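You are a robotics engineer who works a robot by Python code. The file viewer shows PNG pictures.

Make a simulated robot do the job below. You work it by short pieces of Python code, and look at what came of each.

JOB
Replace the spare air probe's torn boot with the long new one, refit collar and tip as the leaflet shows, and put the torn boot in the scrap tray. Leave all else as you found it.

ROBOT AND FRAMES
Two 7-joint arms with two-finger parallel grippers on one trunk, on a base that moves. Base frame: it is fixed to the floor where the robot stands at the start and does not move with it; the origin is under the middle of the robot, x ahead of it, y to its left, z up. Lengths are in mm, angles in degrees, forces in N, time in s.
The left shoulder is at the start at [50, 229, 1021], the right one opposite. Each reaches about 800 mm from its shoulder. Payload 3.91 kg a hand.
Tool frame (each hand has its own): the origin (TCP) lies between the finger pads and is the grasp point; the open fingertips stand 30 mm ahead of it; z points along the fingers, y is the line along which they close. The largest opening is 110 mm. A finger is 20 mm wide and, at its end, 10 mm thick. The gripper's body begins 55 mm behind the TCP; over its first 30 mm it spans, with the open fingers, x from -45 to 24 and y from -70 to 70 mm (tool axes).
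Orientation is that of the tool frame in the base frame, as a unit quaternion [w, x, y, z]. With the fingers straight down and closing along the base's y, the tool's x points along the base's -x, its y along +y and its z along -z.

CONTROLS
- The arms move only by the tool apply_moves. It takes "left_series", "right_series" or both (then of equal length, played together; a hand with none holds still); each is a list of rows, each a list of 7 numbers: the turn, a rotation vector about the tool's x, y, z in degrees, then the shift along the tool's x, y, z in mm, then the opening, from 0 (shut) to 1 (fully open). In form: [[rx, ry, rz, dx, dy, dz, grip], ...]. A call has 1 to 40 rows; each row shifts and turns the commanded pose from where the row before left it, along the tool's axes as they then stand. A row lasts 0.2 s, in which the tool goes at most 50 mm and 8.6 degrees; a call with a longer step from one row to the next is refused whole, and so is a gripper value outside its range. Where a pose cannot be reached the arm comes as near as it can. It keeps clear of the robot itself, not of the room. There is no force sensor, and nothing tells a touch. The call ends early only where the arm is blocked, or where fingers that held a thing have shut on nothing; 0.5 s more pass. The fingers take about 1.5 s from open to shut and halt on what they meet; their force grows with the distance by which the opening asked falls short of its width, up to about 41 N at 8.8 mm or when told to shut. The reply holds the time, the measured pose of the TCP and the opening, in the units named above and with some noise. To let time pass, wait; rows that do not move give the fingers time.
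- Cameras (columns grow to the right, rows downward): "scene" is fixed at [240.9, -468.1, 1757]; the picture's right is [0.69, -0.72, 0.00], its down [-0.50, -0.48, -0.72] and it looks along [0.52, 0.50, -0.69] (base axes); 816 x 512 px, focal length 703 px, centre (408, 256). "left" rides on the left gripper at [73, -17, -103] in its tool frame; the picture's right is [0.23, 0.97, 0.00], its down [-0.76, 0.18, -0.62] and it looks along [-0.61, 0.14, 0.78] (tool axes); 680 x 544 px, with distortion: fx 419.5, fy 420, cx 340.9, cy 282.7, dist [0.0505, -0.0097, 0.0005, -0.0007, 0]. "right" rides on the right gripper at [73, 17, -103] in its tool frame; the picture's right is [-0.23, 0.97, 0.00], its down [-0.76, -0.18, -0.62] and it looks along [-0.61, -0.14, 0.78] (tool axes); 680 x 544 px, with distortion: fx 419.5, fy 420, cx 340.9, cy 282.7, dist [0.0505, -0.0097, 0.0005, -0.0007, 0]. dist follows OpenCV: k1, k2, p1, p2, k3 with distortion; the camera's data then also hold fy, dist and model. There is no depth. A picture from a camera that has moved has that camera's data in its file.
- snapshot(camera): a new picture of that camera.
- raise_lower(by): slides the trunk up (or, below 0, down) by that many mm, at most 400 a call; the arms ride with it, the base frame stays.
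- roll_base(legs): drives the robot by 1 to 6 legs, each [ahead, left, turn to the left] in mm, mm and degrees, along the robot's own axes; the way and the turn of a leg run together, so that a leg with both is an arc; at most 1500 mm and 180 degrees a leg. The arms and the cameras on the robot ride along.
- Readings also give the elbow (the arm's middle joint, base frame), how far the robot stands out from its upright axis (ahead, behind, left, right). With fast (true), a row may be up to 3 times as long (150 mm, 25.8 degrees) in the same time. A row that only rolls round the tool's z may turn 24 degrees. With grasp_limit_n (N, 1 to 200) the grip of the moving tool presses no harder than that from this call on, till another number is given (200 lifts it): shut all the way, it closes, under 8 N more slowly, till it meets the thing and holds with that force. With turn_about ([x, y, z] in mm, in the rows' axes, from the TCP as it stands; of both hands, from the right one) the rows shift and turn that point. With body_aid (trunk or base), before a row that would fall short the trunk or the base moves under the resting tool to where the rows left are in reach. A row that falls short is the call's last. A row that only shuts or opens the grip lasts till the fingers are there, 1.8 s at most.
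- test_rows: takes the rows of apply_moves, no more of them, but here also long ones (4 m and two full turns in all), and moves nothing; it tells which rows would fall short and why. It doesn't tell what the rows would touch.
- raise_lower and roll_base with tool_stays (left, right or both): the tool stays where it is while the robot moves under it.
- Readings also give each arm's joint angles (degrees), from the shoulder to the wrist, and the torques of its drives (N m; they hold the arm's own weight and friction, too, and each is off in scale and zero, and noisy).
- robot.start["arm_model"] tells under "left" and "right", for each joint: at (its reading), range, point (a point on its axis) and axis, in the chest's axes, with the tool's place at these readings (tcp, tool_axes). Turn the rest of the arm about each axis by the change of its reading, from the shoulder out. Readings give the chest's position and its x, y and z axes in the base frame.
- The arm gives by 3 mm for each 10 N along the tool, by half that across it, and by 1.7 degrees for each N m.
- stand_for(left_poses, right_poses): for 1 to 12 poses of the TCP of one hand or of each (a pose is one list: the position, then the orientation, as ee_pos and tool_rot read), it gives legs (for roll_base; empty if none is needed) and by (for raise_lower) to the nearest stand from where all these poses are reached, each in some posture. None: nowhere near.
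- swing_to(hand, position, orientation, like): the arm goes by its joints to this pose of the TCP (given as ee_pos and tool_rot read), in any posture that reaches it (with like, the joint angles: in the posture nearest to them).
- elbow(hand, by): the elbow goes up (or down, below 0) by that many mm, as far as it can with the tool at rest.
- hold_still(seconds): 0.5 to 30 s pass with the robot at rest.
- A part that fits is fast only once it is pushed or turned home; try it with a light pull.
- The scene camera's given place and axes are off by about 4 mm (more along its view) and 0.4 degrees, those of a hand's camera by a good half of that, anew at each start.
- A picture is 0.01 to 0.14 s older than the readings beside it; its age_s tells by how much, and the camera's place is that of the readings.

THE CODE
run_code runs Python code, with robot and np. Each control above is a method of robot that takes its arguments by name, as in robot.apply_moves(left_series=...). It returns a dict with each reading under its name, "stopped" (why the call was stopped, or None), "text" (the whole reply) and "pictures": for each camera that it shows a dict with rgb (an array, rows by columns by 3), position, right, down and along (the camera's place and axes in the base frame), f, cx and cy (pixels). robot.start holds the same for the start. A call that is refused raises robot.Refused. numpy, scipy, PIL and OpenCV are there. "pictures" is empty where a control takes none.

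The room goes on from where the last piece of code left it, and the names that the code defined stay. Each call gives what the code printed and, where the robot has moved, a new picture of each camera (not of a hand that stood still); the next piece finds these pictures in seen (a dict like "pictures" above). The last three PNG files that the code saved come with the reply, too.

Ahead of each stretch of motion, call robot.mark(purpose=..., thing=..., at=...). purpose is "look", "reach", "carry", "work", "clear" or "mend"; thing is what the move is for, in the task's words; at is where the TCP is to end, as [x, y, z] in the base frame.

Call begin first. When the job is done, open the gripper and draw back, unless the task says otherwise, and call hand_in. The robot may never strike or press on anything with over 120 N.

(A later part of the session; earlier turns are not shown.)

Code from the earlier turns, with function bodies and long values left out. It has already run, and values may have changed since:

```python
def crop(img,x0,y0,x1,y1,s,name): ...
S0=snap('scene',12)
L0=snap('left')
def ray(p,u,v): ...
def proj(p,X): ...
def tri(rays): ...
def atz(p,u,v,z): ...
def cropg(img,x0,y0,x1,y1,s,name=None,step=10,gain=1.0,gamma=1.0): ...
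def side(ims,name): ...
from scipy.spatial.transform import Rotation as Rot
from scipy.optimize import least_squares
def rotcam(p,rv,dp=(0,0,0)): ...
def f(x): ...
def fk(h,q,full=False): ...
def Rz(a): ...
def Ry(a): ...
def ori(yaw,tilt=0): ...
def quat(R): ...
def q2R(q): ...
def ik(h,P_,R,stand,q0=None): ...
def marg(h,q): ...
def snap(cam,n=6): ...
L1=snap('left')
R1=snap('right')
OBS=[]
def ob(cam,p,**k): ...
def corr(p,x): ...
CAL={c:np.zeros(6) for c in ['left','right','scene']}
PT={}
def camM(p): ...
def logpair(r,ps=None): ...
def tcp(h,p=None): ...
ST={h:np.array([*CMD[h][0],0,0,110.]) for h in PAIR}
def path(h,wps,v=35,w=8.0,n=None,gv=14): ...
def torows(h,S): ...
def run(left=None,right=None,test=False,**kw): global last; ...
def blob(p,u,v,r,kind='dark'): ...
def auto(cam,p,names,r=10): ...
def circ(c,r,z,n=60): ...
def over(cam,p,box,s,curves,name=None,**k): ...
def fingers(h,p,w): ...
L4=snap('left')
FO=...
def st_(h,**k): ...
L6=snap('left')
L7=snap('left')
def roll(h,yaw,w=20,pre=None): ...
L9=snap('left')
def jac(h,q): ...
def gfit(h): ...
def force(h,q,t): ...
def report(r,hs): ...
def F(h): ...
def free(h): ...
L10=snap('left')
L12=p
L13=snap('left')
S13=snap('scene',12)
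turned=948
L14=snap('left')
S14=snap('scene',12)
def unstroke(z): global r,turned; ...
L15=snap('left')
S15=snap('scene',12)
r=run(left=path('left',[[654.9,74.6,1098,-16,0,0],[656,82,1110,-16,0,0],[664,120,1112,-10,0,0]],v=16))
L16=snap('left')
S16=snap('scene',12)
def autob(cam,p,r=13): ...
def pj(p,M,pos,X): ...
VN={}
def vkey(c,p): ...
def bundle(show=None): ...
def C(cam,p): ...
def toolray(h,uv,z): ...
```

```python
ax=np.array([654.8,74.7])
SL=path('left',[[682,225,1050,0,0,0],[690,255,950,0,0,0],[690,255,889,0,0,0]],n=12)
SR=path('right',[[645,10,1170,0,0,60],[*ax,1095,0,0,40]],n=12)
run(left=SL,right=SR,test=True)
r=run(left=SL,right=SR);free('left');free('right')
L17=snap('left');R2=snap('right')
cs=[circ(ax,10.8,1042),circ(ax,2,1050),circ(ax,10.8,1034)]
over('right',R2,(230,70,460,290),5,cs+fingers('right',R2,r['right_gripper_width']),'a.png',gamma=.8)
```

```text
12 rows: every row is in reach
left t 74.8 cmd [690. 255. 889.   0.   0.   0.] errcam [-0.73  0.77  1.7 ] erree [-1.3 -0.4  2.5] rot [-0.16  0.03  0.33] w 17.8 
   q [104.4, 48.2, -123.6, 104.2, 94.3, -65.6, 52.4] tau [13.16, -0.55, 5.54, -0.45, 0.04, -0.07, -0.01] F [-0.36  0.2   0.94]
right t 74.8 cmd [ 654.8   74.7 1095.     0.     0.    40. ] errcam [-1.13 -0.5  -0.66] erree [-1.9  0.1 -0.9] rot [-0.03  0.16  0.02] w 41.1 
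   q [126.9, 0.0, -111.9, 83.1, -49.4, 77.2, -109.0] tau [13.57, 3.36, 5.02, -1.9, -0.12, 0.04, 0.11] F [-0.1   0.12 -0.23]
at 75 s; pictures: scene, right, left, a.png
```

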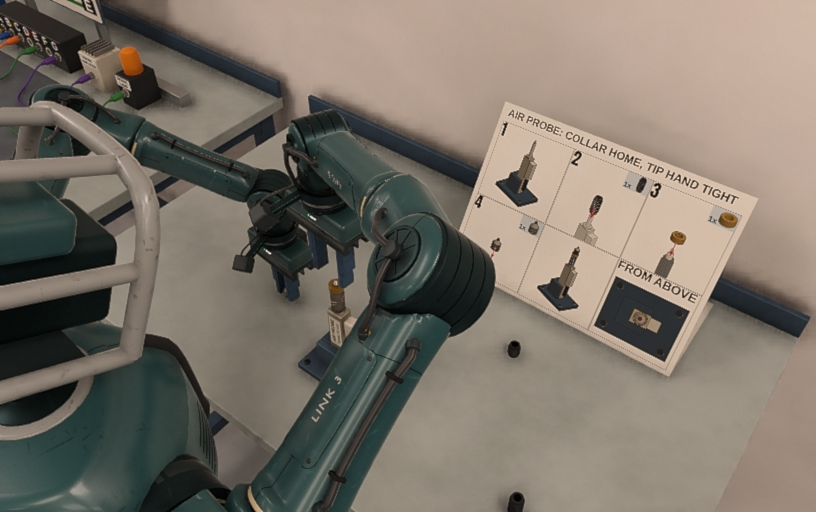

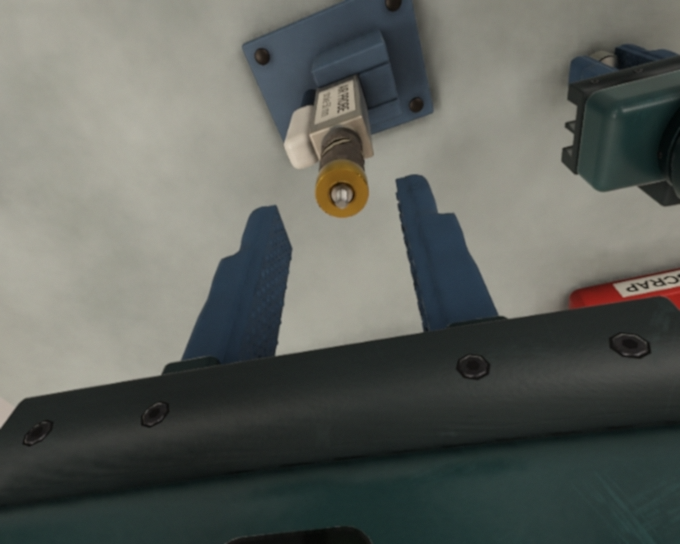

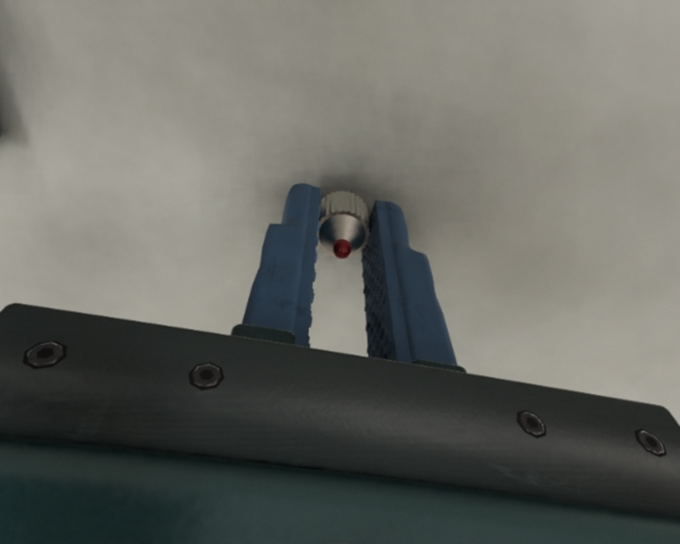

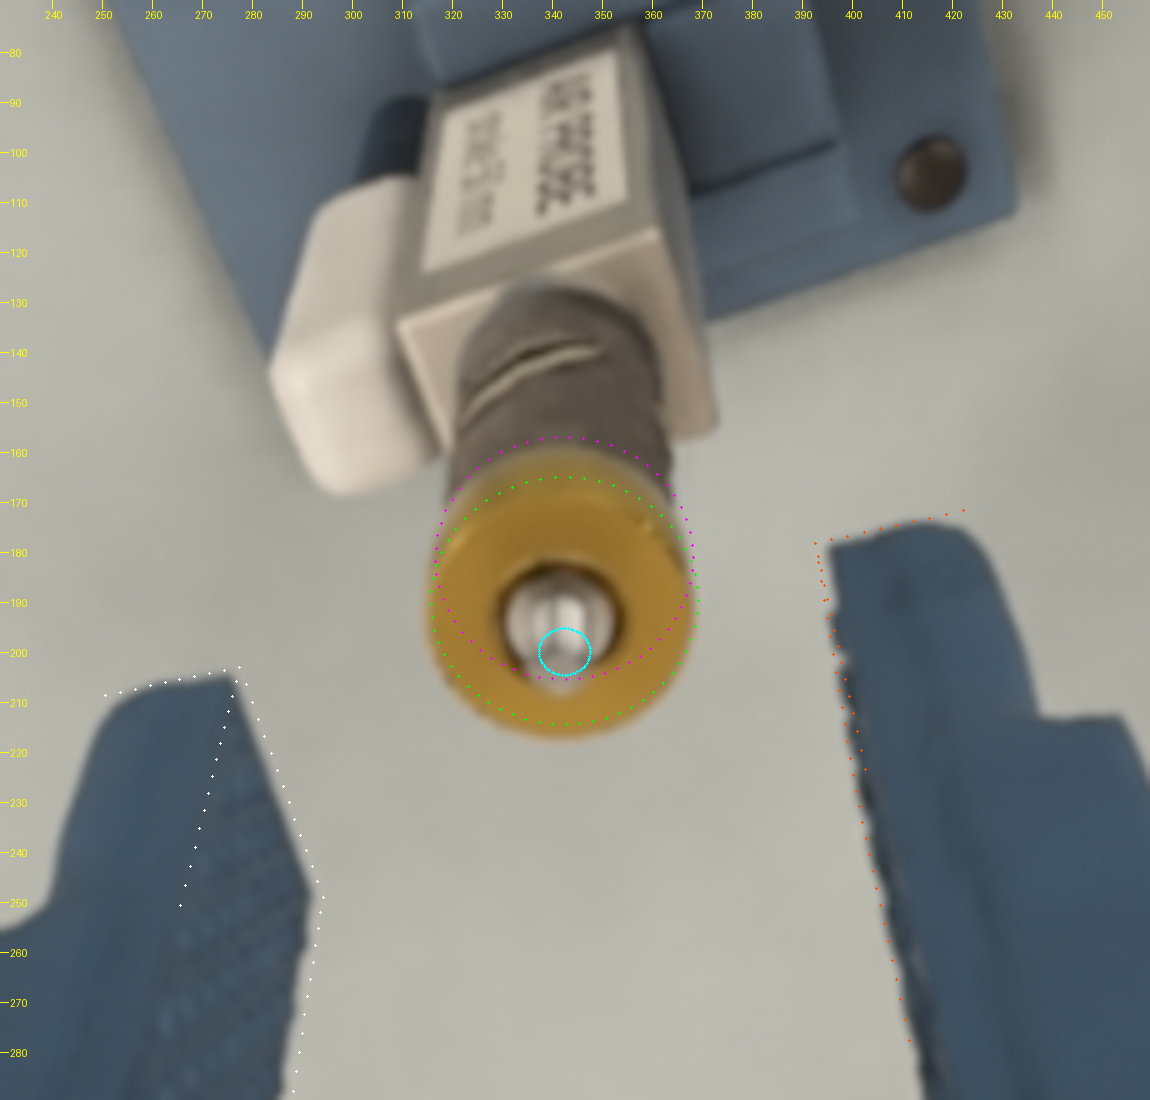

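```python
autob('right',R2);ob('right',R2,ctop=(341.5,193.0,.4),stud=(341.6,203.5,.6),cNL=(360.7,115.5,.7),cNR=(309.3,134,.7))
FO+=[('right',R2,41.1,1,-1,(276,204.3)),('right',R2,41.1,-1,-1,(292,248)),('right',R2,41.1,1,1,(395,178.7))]
bundle(['ctop','stud','ball','boot']);print(tcp('right',R2)[0]+VN[vkey('right',R2)][3:])
SL=path('left',[[690,255,880.5,0,0,0]],n=6)
SR=path('right',[[ax[0]+1.2,ax[1]+.2,1064,0,0,30]],n=6)
r=run(left=SL,right=SR);free('right')
R3=snap('right')
over('right',R3,(230,90,460,310),5,cs+fingers('right',R3,r['right_gripper_width']),'a.png',gamma=.8)
```

```text
NR [-0.11  1.22]; FL [-0.49  0.87]; 
left [-0.06 -0.01 -0.08  0.25 -1.02 -0.41]
right [-0.01  0.06 -0.03 -0.01 -0.02 -2.51]
scene [-0.36 -0.26 -0.08 -0.65  0.98  1.33]
ball [ 654.8    74.63 1065.56] [0.32 0.34 0.64]
boot [ 652.58 -265.35  887.81] [0.65 0.85 1.42]
ctop [ 654.86   74.57 1042.22] [0.53 0.33 1.07]
stud [ 655.18   74.6  1050.46] [0.59 0.36 1.17]
rms 0.2650665401514875 0.8618549839717815 finger [ 9.68  0.76 30.03] viewnoise [0.02 0.02 0.01 0.33 0.31 0.26]
[ 653.11   74.65 1094.11]
left t 76.7 cmd [690.  255.  880.5   0.    0.    0. ] errcam [-0.19  0.22  2.81] erree [-2.3 -0.7  1.7] rot [-0.17 -0.09  0.33] w 17.8 
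   q [103.3, 47.9, -123.7, 103.7, 93.6, -64.8, 52.6] tau [12.14, -0.88, 4.9, -0.59, 0.01, 0.04, -0.04] F [ 0.21 -0.15 -2.12]
right t 76.7 cmd [ 656.    74.9 1064.     0.     0.    30. ] errcam [-0.35 -1.31  0.22] erree [-0.9 -1.1  0.3] rot [-0.15  0.06  0.02] w 28.9 
   q [124.3, -0.3, -113.5, 84.9, -51.8, 73.8, -107.7] tau [13.1, 2.42, 5.05, -2.14, -0.09, 0.11, 0.09] F [-0.21  0.07 -0.96]
at 77 s; pictures: scene, right, left, a.png
```

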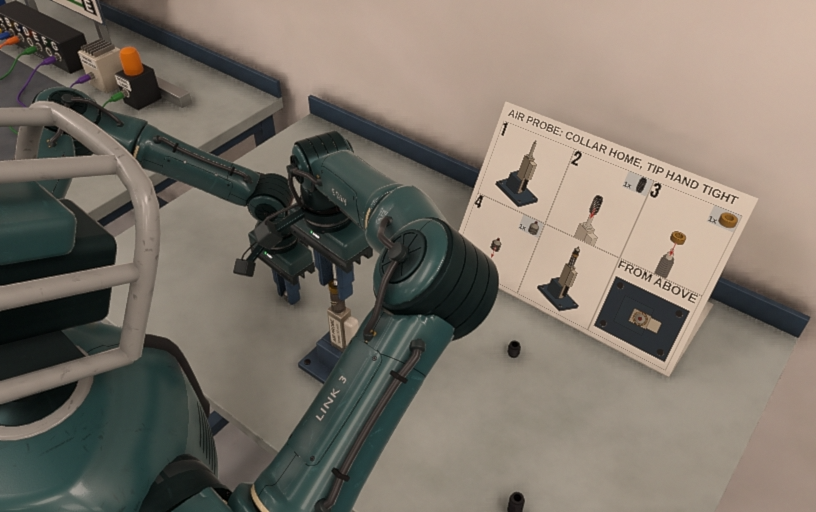

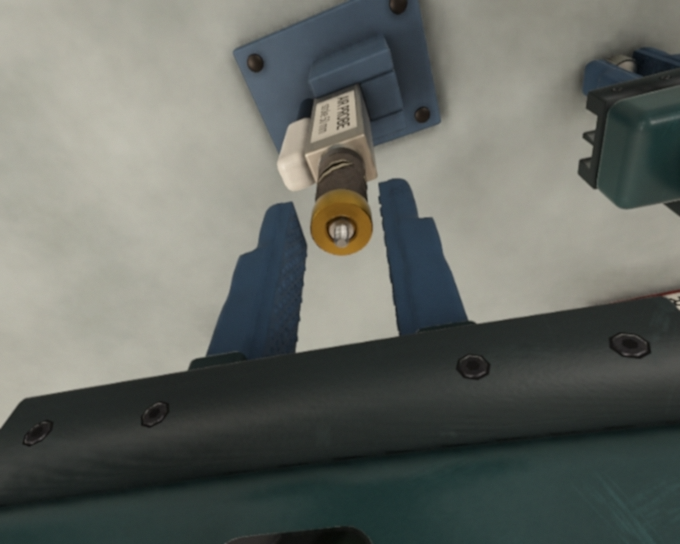

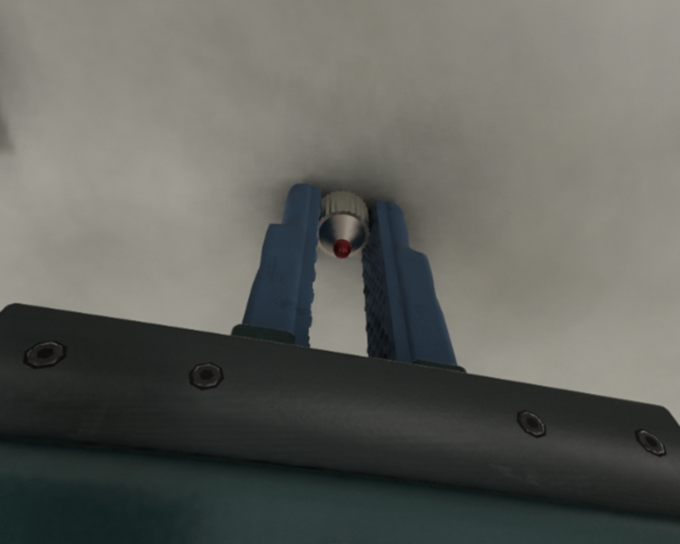

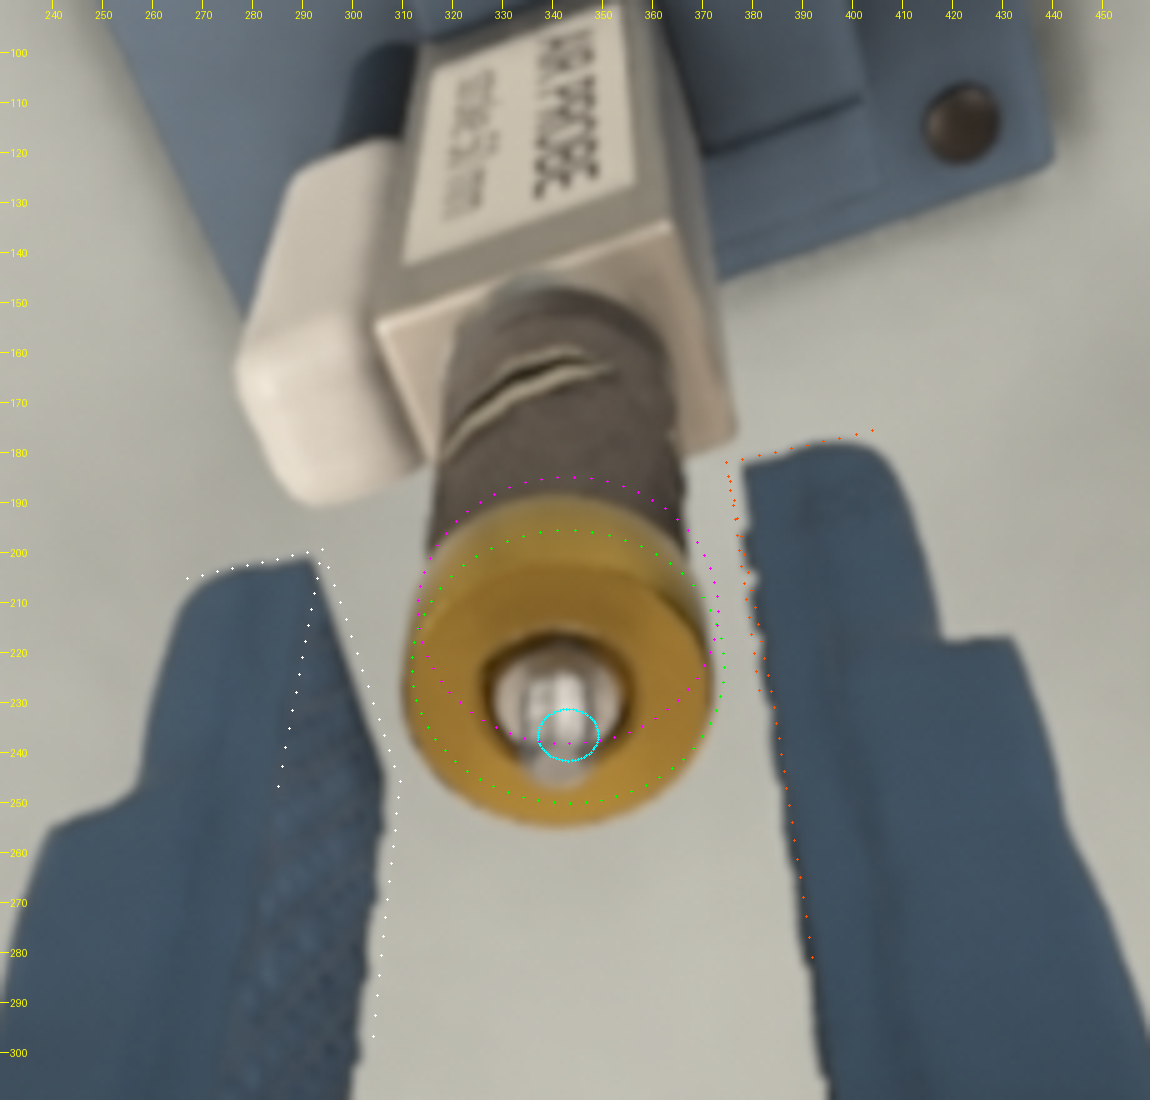

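```python
autob('right',R3);ob('right',R3,ctop=(341.2,228.5,.4),stud=(341.3,242,.6),cNL=(363.2,134,.7),cNR=(305,154.3,.7))
bundle(['ctop','stud','ball','boot']);print(tcp('right',R3)[0]+VN[vkey('right',R3)][3:],toolray('right',(341.2,228.5),22))
e=toolray('right',(341.2,228.5),22)
robot.mark(purpose="reach",thing="collar",at=[654.8,74.7,1064])
s=st_('right',x=ST['right'][0]-e[0],y=ST['right'][1]+e[1],z=1064.3,w=0)
TIPCMD=ST['left'].copy()
r=run(left=[st_('left',w=34)]*2,right=[s,s])
R4=snap('right')
robot.mark(purpose="work",thing="collar",at=[654.8,74.7,1095])
for k in range(6):
    z=ST['right'][2]
    r=run(right=[st_('right',z=z+1.25),st_('right',z=z+2.5)])
    if r['stopped'] or F('right')[2]<3: break
R5=snap('right')
side([cropg(R4['rgb'],280,120,410,290,5),cropg(R5['rgb'],280,120,410,290,5)],'a.png')
```

```text
NR [-0.71  2.97]; FL [-1.48  2.3 ]; 
left [-0.07 -0.01 -0.08  0.24 -1.13 -0.45]
right [-0.    0.07 -0.01 -0.02 -0.01 -2.59]
scene [-0.36 -0.25 -0.07 -0.66  1.01  1.29]
ball [ 654.89   74.57 1065.51] [0.32 0.33 0.64]
boot [ 652.59 -265.41  887.84] [0.65 0.84 1.41]
ctop [ 654.9    74.52 1042.4 ] [0.52 0.3  1.01]
stud [ 655.25   74.52 1050.52] [0.58 0.33 1.08]
rms 0.2662368007776718 0.9004995054203135 finger [ 9.68  0.77 30.03] viewnoise [0.03 0.02 0.01 0.4  0.36 0.26]
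[ 654.67   74.32 1064.15] [-0.55  0.16 22.  ]
left t 77.5 cmd [690.  255.  880.5   0.    0.   34. ] errcam [-1.97  0.58  1.25] erree [ 0.4 -0.1  0.8] rot [-0.22 -0.07  0.39] w 34.0 
   q [103.2, 47.8, -123.8, 103.7, 93.5, -64.6, 52.7] tau [12.78, -1.11, 5.62, -0.62, 0.06, -0.04, -0.03] F [-0.18 -0.1   0.27]
right t 77.5 cmd [ 656.55   75.06 1064.3     0.      0.      0.  ] errcam [-0.76 -1.29 -0.16] erree [-1.35 -1.06 -0.1 ] rot [-0.22  0.14  0.02] w 20.6 
   q [124.2, -0.4, -113.5, 84.7, -51.8, 74.0, -107.8] tau [13.4, 2.71, 5.23, -2.9, -0.4, -0.37, 0.15] F [ 1.97  1.64 -0.37]
right t 78.0 cmd [ 656.55   75.06 1066.8     0.      0.      0.  ] errcam [-0.87 -1.68 -2.96] erree [-1.35 -0.96 -2.6 ] rot [-0.34  0.18 -0.06] w 20.6 
   q [124.2, -0.4, -113.5, 84.6, -51.8, 74.1, -107.8] tau [14.85, 5.03, 5.83, -4.16, -0.61, -0.16, 0.03] F [2.9  0.22 4.7 ]
right t 78.7 cmd [ 656.55   75.06 1069.3     0.      0.      0.  ] errcam [-0.8  -1.62 -1.25] erree [-2.95 -0.86 -1.1 ] rot [ 0.11 -0.   -0.04] w 20.6 
   q [124.4, -0.1, -113.3, 84.7, -51.7, 74.2, -107.9] tau [14.11, 3.85, 5.01, -3.26, -0.53, -0.04, 0.05] F [ 2.22 -0.15  1.65]
at 79 s; pictures: scene, right, left, a.png
```

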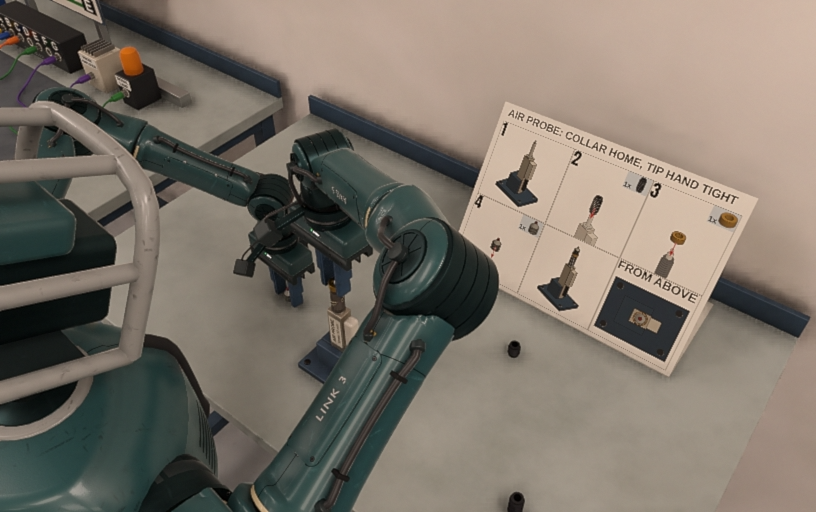

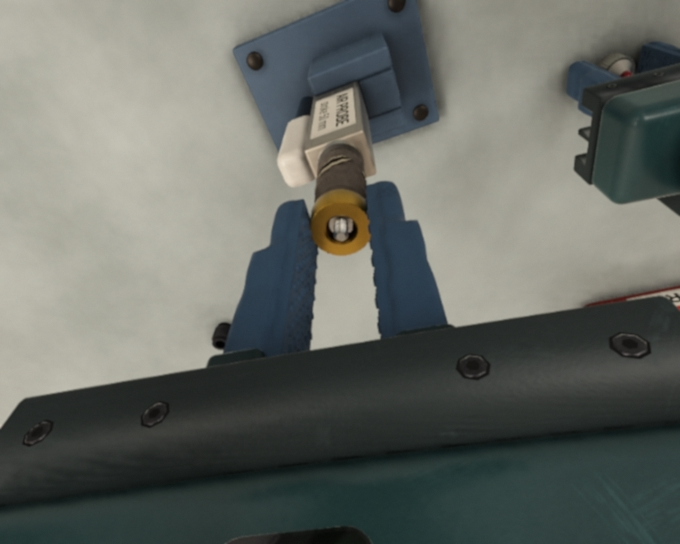

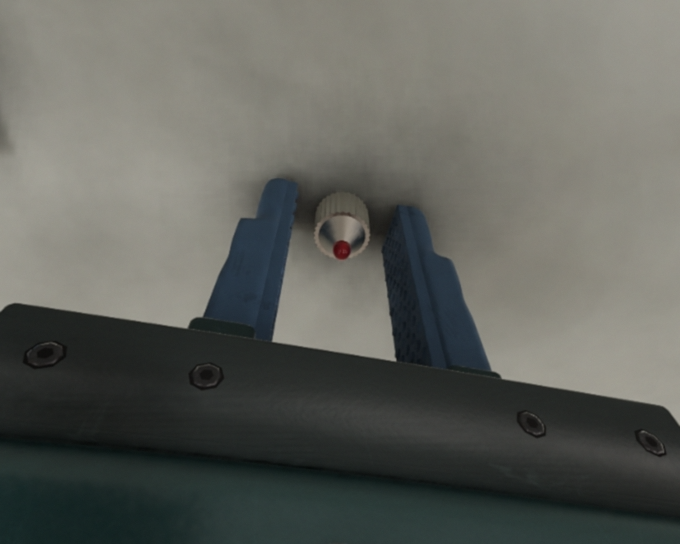

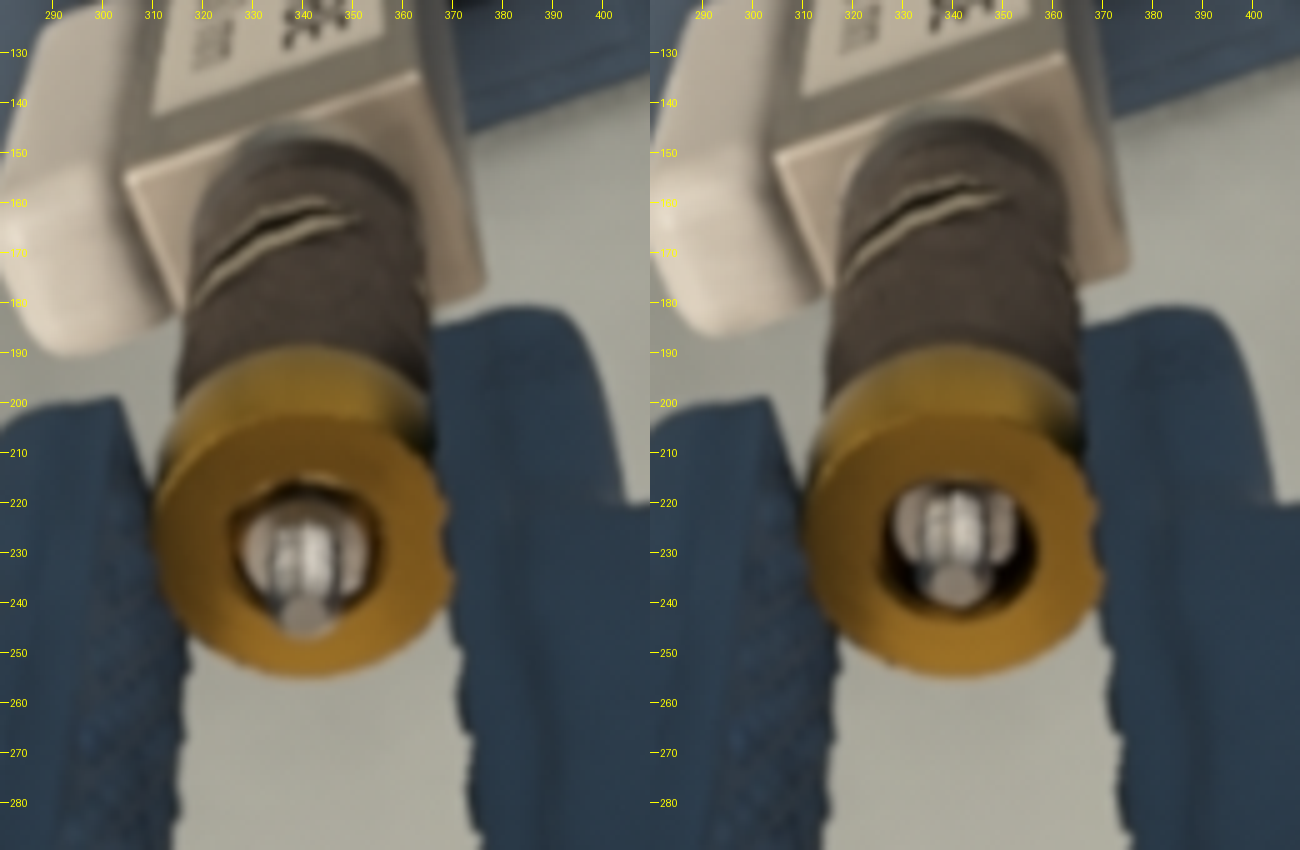

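```python
L18=snap('left');print(blob(L18,342,249,16,'red'));free('left')
def chain(h,segs):
    s0=ST[h].copy();out=[]
    for wps,kw in segs:
        S=path(h,wps,**kw);out.append(S);ST[h]=S[-1].copy()
    ST[h]=s0;return np.vstack(out)
def after(h,pre,wps,**kw):
    s0=ST[h].copy();ST[h]=np.array(pre[-1],float);S=path(h,wps,**kw);ST[h]=s0;return np.vstack([pre,S])
robot.mark(purpose="carry",thing="collar",at=[665,-130,881])
pre=[st_('right',x=656.2,z=z) for z in (1072,1076,1082,1091)]
SR=after('right',pre,[[657,55,1104,0,0,0],[663,-100,1040,0,0,0],[665,-130,940,0,0,0],[665,-130,888,0,0,0]],n=13)
pre=[st_('left',z=z) for z in (885,895,912,935)]
SL=after('left',pre,[[685,235,1050,0,0,36],[668,140,1108,0,0,36],[ax[0]+.8,ax[1],1092,0,0,36]],n=13)
run(left=SL,right=SR,test=True)
print(np.c_[SL[:,:3],SR[:,:3]])
r=run(left=SL,right=SR);free('left');free('right')
L19=snap('left');R6=snap('right');S19=snap('scene')
cs=[circ(ax,10,1030),circ(ax,2,1050.5),circ(ax,4,1042)]
over('left',L19,(230,70,460,290),5,cs+fingers('left',L19,r['left_gripper_width']),'a.png',gamma=.8)
over('scene',S19,(315,262,365,332),14,[],'b.png',gamma=.7,step=5)
```

```text
(np.float64(341.42), np.float64(249.58))
17 rows: every row is in reach
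[[ 690.    255.    885.    656.2    75.06 1072.  ]
 [ 690.    255.    895.    656.2    75.06 1076.  ]
 [ 690.    255.    912.    656.2    75.06 1082.  ]
 [ 690.    255.    935.    656.2    75.06 1091.  ]
 [ 689.95  254.81  947.08  656.6    64.96 1100.71]
 [ 689.57  253.39  969.86  657.6    39.22 1102.37]
 [ 688.66  249.9   996.46  658.71    8.86 1095.16]
 [ 687.23  244.21 1022.65  659.8   -20.8  1085.42]
 [ 685.19  235.81 1048.06  660.88  -49.69 1073.6 ]
 [ 682.14  220.3  1069.49  661.96  -77.3  1059.08]
 [ 678.45  199.39 1085.87  663.05 -100.8  1038.86]
 [ 674.41  176.13 1098.61  663.92 -114.7  1010.96]
 [ 670.    151.03 1106.87  664.57 -124.08  981.2 ]
 [ 665.16  124.7  1107.45  664.96 -129.5   950.46]
 [ 660.25   98.77 1102.78  665.   -130.    919.24]
 [ 656.94   81.62 1095.89  665.   -130.    897.37]
 [ 655.6    74.7  1092.    665.   -130.    888.  ]]
left t 82.6 cmd [ 655.6   74.7 1092.     0.     0.    36. ] errcam [1.02 1.51 1.93] erree [1.4 0.6 1.8] rot [-0.09 -0.05  0.44] w 36.9 
   q [123.6, 24.0, -108.0, 100.6, 119.5, -82.2, 69.9] tau [12.59, 0.97, 5.22, -2.66, 0.06, 0.03, -0.08] F [-0.22 -0.22 -0.36]
right t 82.6 cmd [ 665. -130.  888.    0.    0.    0.] errcam [-2.06  0.38  0.77] erree [-0.9  0.9  0. ] rot [ 0.14 -0.12  0.09] w 20.6 
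   q [106.9, 31.8, -126.5, 108.0, -83.5, 59.9, -110.1] tau [13.86, -0.82, 5.57, 0.79, -0.02, 0.11, 0.09] F [-0.6  -0.02  0.73]
at 83 s; pictures: scene, right, left, a.png, b.png
```

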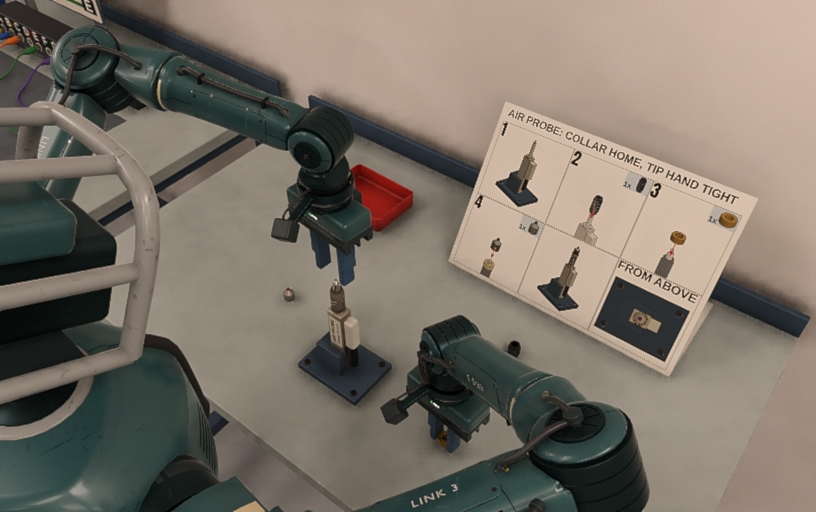

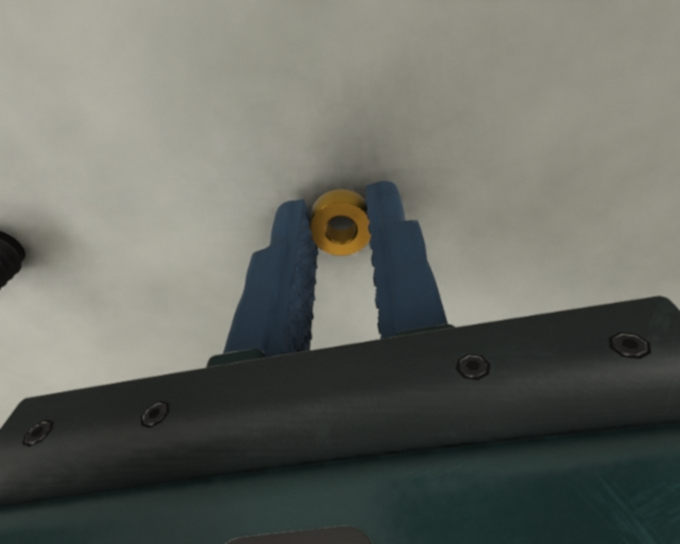

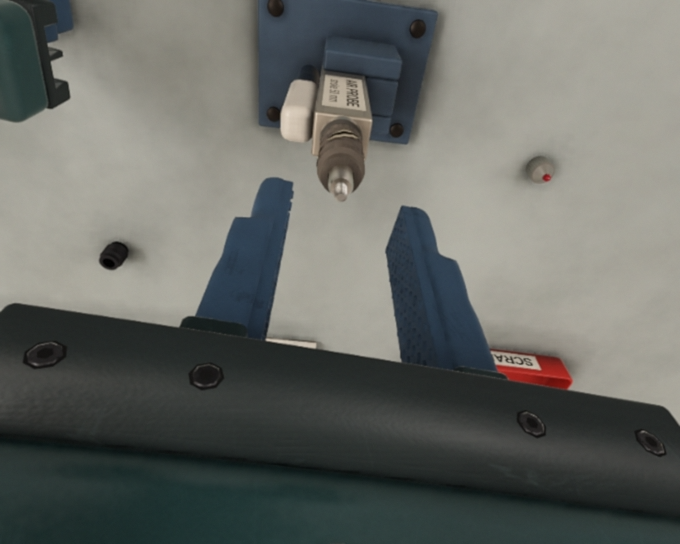

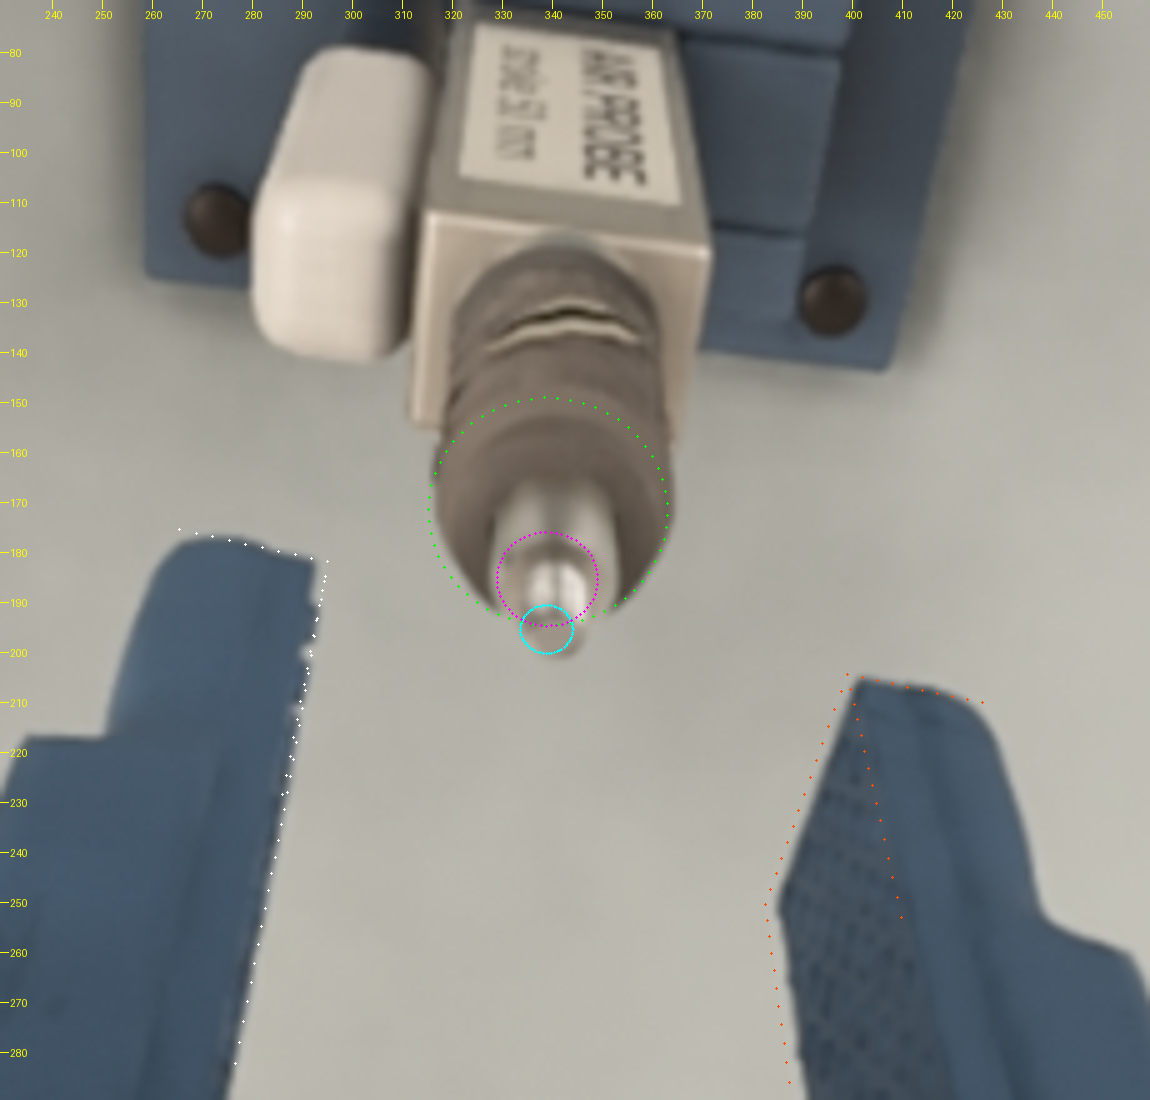

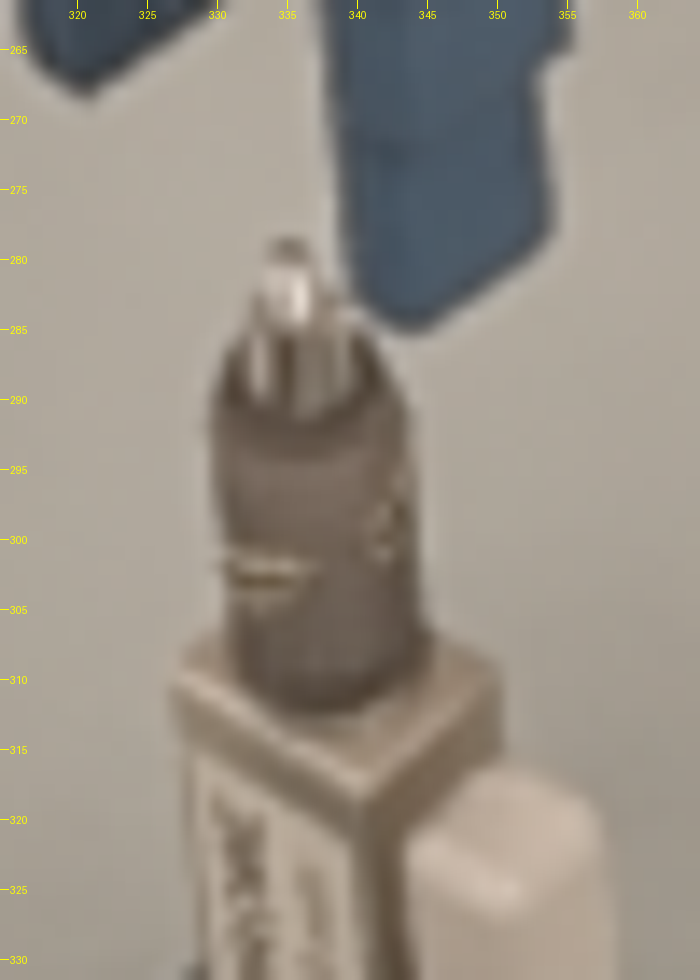

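```python
robot.mark(purpose="reach",thing="torn boot",at=[654.8,74.6,1039])
SL=path('left',[[654.2,73.9,1037.5,0,0,30]],n=7)
SR=path('right',[[665,-130,880.3,0,0,0]],n=7)
r=run(left=SL,right=SR);free('left')
L20=snap('left');R7=snap('right')
cs=[circ(ax,10,1027),circ(ax,2,1050.5),circ(ax,4,1042)]
over('left',L20,(230,110,460,330),5,cs+fingers('left',L20,r['left_gripper_width']),'a.png',gamma=.8)
cropg(R7['rgb'],290,170,400,270,8,'b.png',gamma=.7)
```

```text
left t 84.8 cmd [ 654.2   73.9 1037.5    0.     0.    30. ] errcam [ 0.81 -1.11  2.05] erree [-0.1 -2.2  2.3] rot [ 0.07 -0.1   0.37] w 30.9 
   q [118.5, 23.7, -110.7, 104.2, 113.7, -76.4, 73.1] tau [13.37, 1.12, 5.5, -2.57, 0.1, -0.08, -0.03] F [-0.39  0.29  1.2 ]
right t 84.8 cmd [ 665.  -130.   880.3    0.     0.     0. ] errcam [-1.76  0.67 -0.3 ] erree [-1.5 -0.7 -0.2] rot [ 0.05 -0.12  0.01] w 20.6 
   q [105.9, 31.5, -126.9, 107.5, -84.3, 59.2, -109.9] tau [13.71, -0.89, 5.59, 0.8, -0.1, 0.07, 0.14] F [-0.06  0.09 -0.02]
at 85 s; pictures: scene, right, left, a.png, b.png
```

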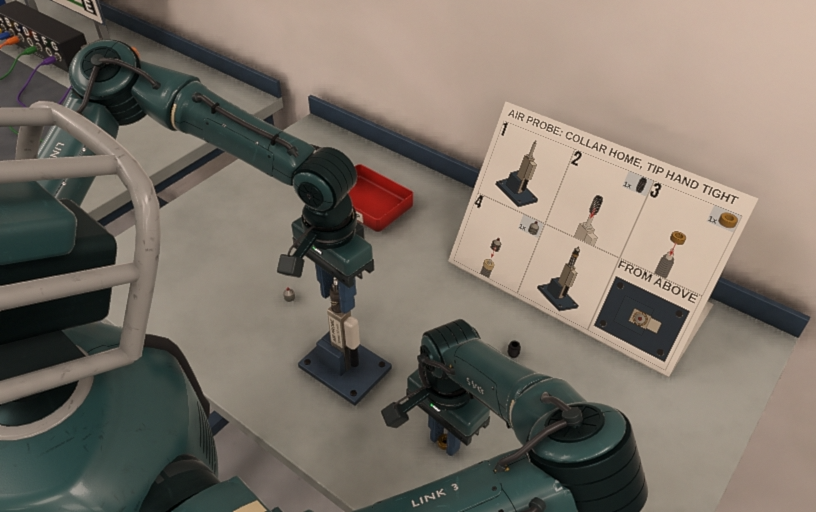

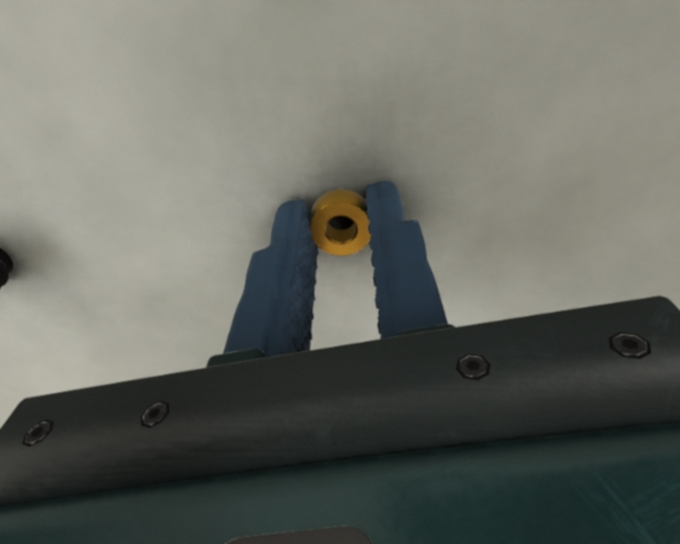

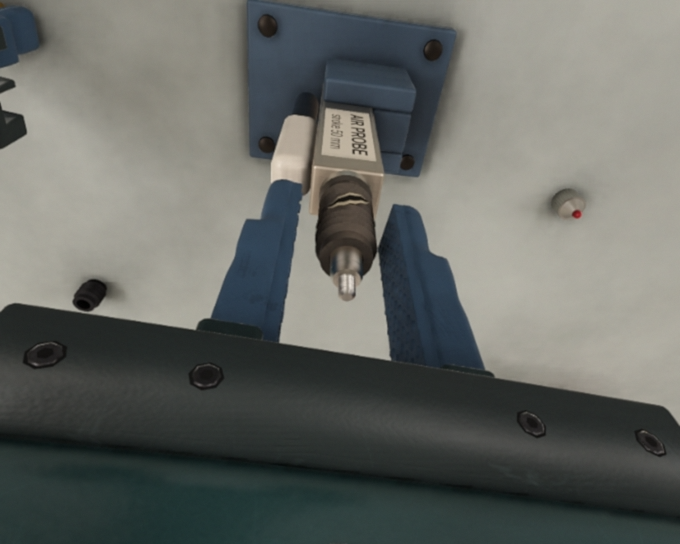

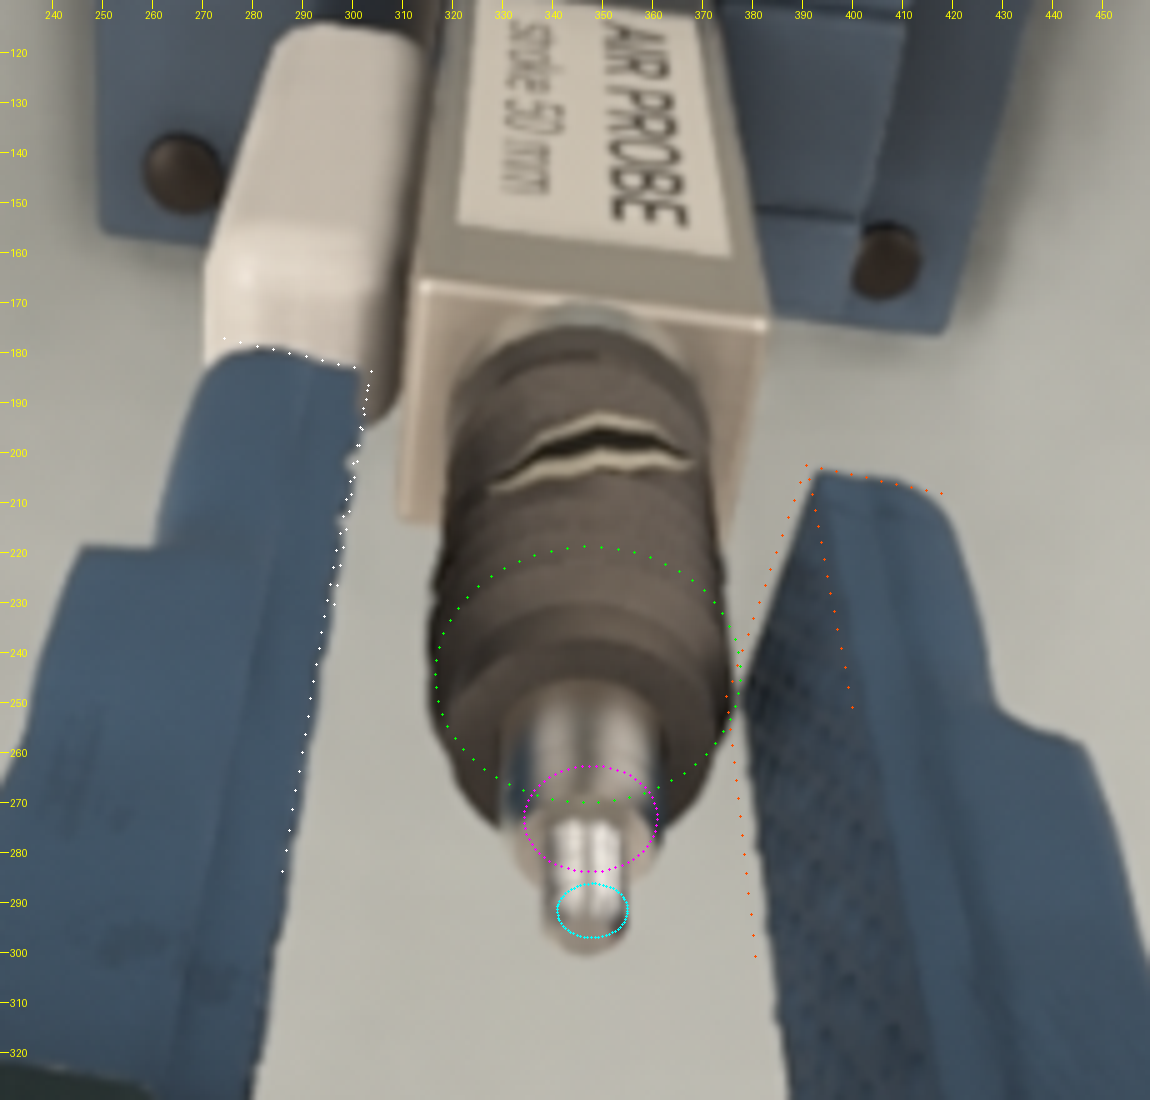

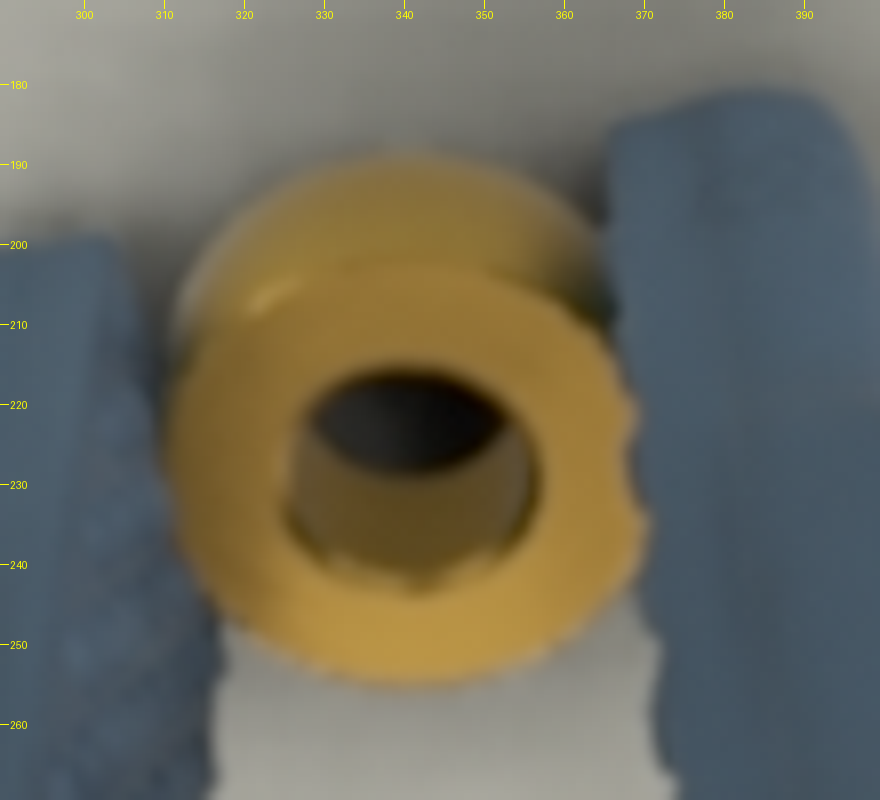

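```python
e=toolray('left',(346.6,294.8),1039.5-1050.5);print(e)
s=st_('left',x=ST['left'][0]-e[0],y=ST['left'][1]+e[1])
s2=s.copy();s2[5]=0
r=run(left=[s,s2,s2],right=[st_('right',z=878.8)])
L21=snap('left')
cropg(L21['rgb'],280,150,410,320,5,'a.png',gamma=.8)
```

```text
[ -0.98   1.79 -11.  ]
left t 85.7 cmd [ 655.18   75.69 1037.5     0.      0.      0.  ] errcam [-0.4  -0.78  2.07] erree [-1.08 -0.79  2.4 ] rot [ 0.03 -0.04  0.37] w 17.9 
   q [118.5, 24.0, -110.8, 104.2, 113.6, -76.5, 72.8] tau [12.85, 0.94, 5.21, -2.42, 0.09, -0.06, 0.01] F [-0.3   0.17 -0.22]
right t 85.7 cmd [ 665.  -130.   878.8    0.     0.     0. ] errcam [-1.62  0.66  1.04] erree [-1.5 -0.6  1.1] rot [ 0.01 -0.14  0.01] w 20.6 
   q [105.9, 31.5, -126.9, 107.4, -84.4, 59.2, -109.9] tau [12.7, -1.16, 4.96, 1.14, -0.06, 0.04, 0.1] F [-0.32  0.35 -2.6 ]
at 86 s; pictures: scene, left, a.png
```

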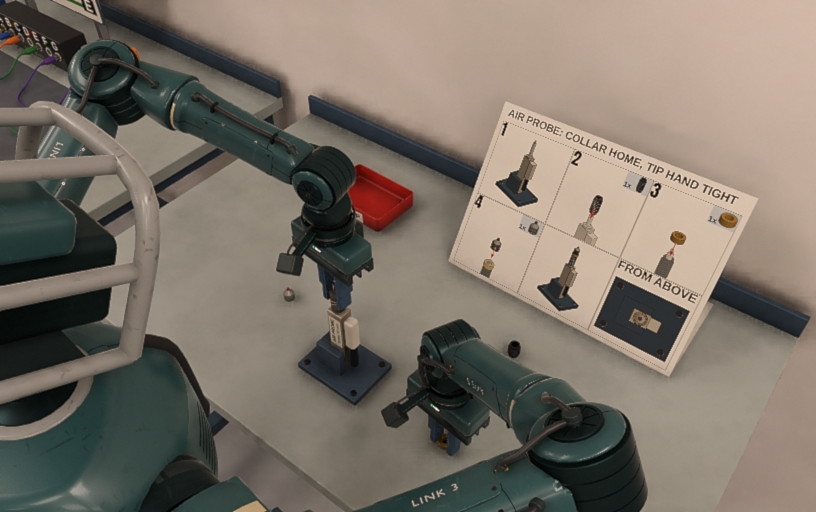

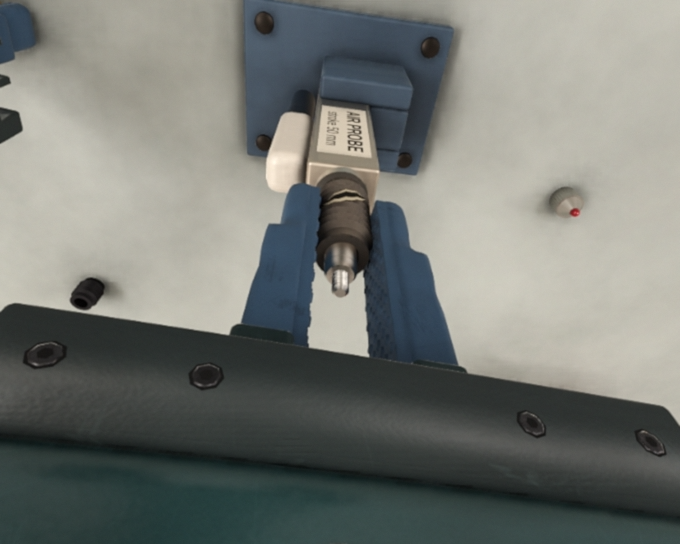

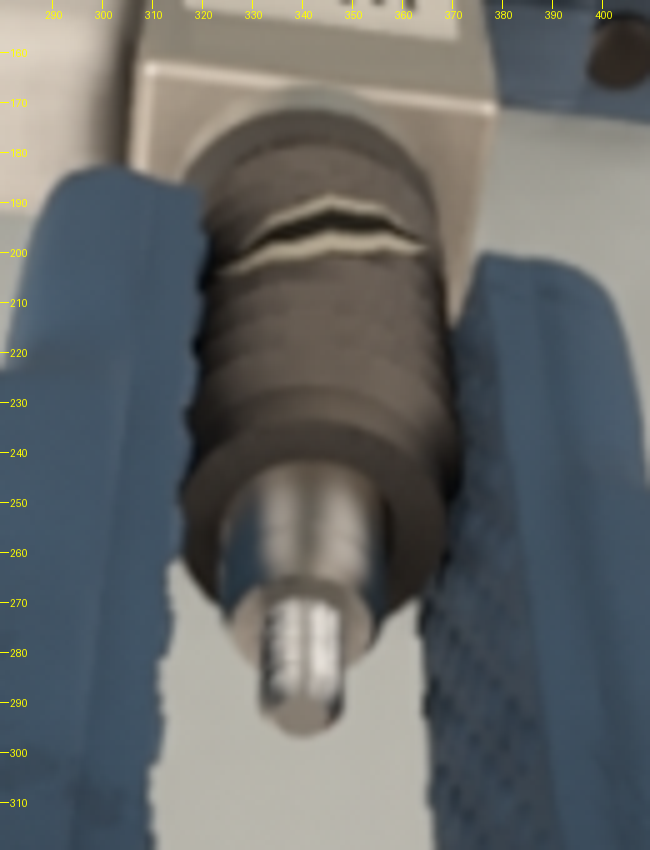

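```python
robot.mark(purpose="work",thing="torn boot",at=[654.8,74.6,1115])
COLCMD=ST['right'].copy()
r=run(left=[st_('left',z=z) for z in (1039,1041.5,1044.5,1048)],right=[st_('right',w=36,z=879.8)])
R8=snap('right')
if abs(F('left')[2])<12 and not r['stopped']:
    SL=path('left',[st_('left',z=1114)],n=10)
    SR=path('right',[[665,-130,905,0,0,36],[662,-165,935,0,0,38],[654,-265.4,932,0,0,42]],n=10)
    r=run(left=SL,right=SR);free('right')
L22=snap('left');R9=snap('right');S22=snap('scene',12)
cropg(L22['rgb'],280,90,410,300,5,'a.png',gamma=.8)
cropg(S22['rgb'],310,232,365,332,10,'b.png',gamma=.8,step=5)
bt=PT['boot']
over('right',R9,(260,110,430,280),6,[circ(bt,5.3,bt[2]),circ(bt,8,bt[2]),circ(bt,9.5,bt[2]-4),circ(bt,8,849)],'c.png',gamma=.5)
```

```text
left t 87.0 cmd [ 655.18   75.69 1048.      0.      0.      0.  ] errcam [ 0.25 -0.27  1.28] erree [ 0.52 -0.19  2.5 ] rot [0.12 0.   0.31] w 17.9 
   q [120.1, 23.9, -110.8, 103.6, 115.3, -77.2, 72.0] tau [13.57, 1.36, 5.5, -2.8, -0.04, -0.12, 0.01] F [0.14 0.64 1.54]
right t 87.0 cmd [ 665.  -130.   879.8    0.     0.    36. ] errcam [-1.86  0.62  0.02] erree [-1.7 -0.6  0.1] rot [ 0.   -0.11  0.02] w 35.7 
   q [106.0, 31.5, -126.9, 107.5, -84.3, 59.3, -109.9] tau [13.63, -0.77, 5.69, 0.6, -0.17, 0.02, 0.11] F [ 0.39  0.18 -0.3 ]
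left t 89.4 cmd [ 655.18   75.69 1114.      0.      0.      0.  ] errcam [-0.33 -1.83  3.39] erree [ 0.72 -1.19  3.9 ] rot [-0.06 -0.11  0.34] w 17.9 
   q [124.7, 24.1, -105.5, 99.0, 121.0, -85.6, 69.5] tau [12.3, 0.26, 5.03, -3.07, 0.02, -0.01, 0.0] F [-0.   -0.15 -0.86]
right t 89.4 cmd [ 654.  -265.4  932.     0.     0.    42. ] errcam [-0.78 -2.07 -1.3 ] erree [-0.4 -0.7 -1.5] rot [ 0.03 -0.1  -0.04] w 41.6 
   q [112.5, 58.9, -124.8, 113.8, -85.4, 71.4, -129.1] tau [11.62, -2.82, 5.93, 0.71, -0.14, 0.16, 0.08] F [-0.1  -0.5   1.08]
at 89 s; pictures: scene, right, left, a.png, b.png, c.png
```

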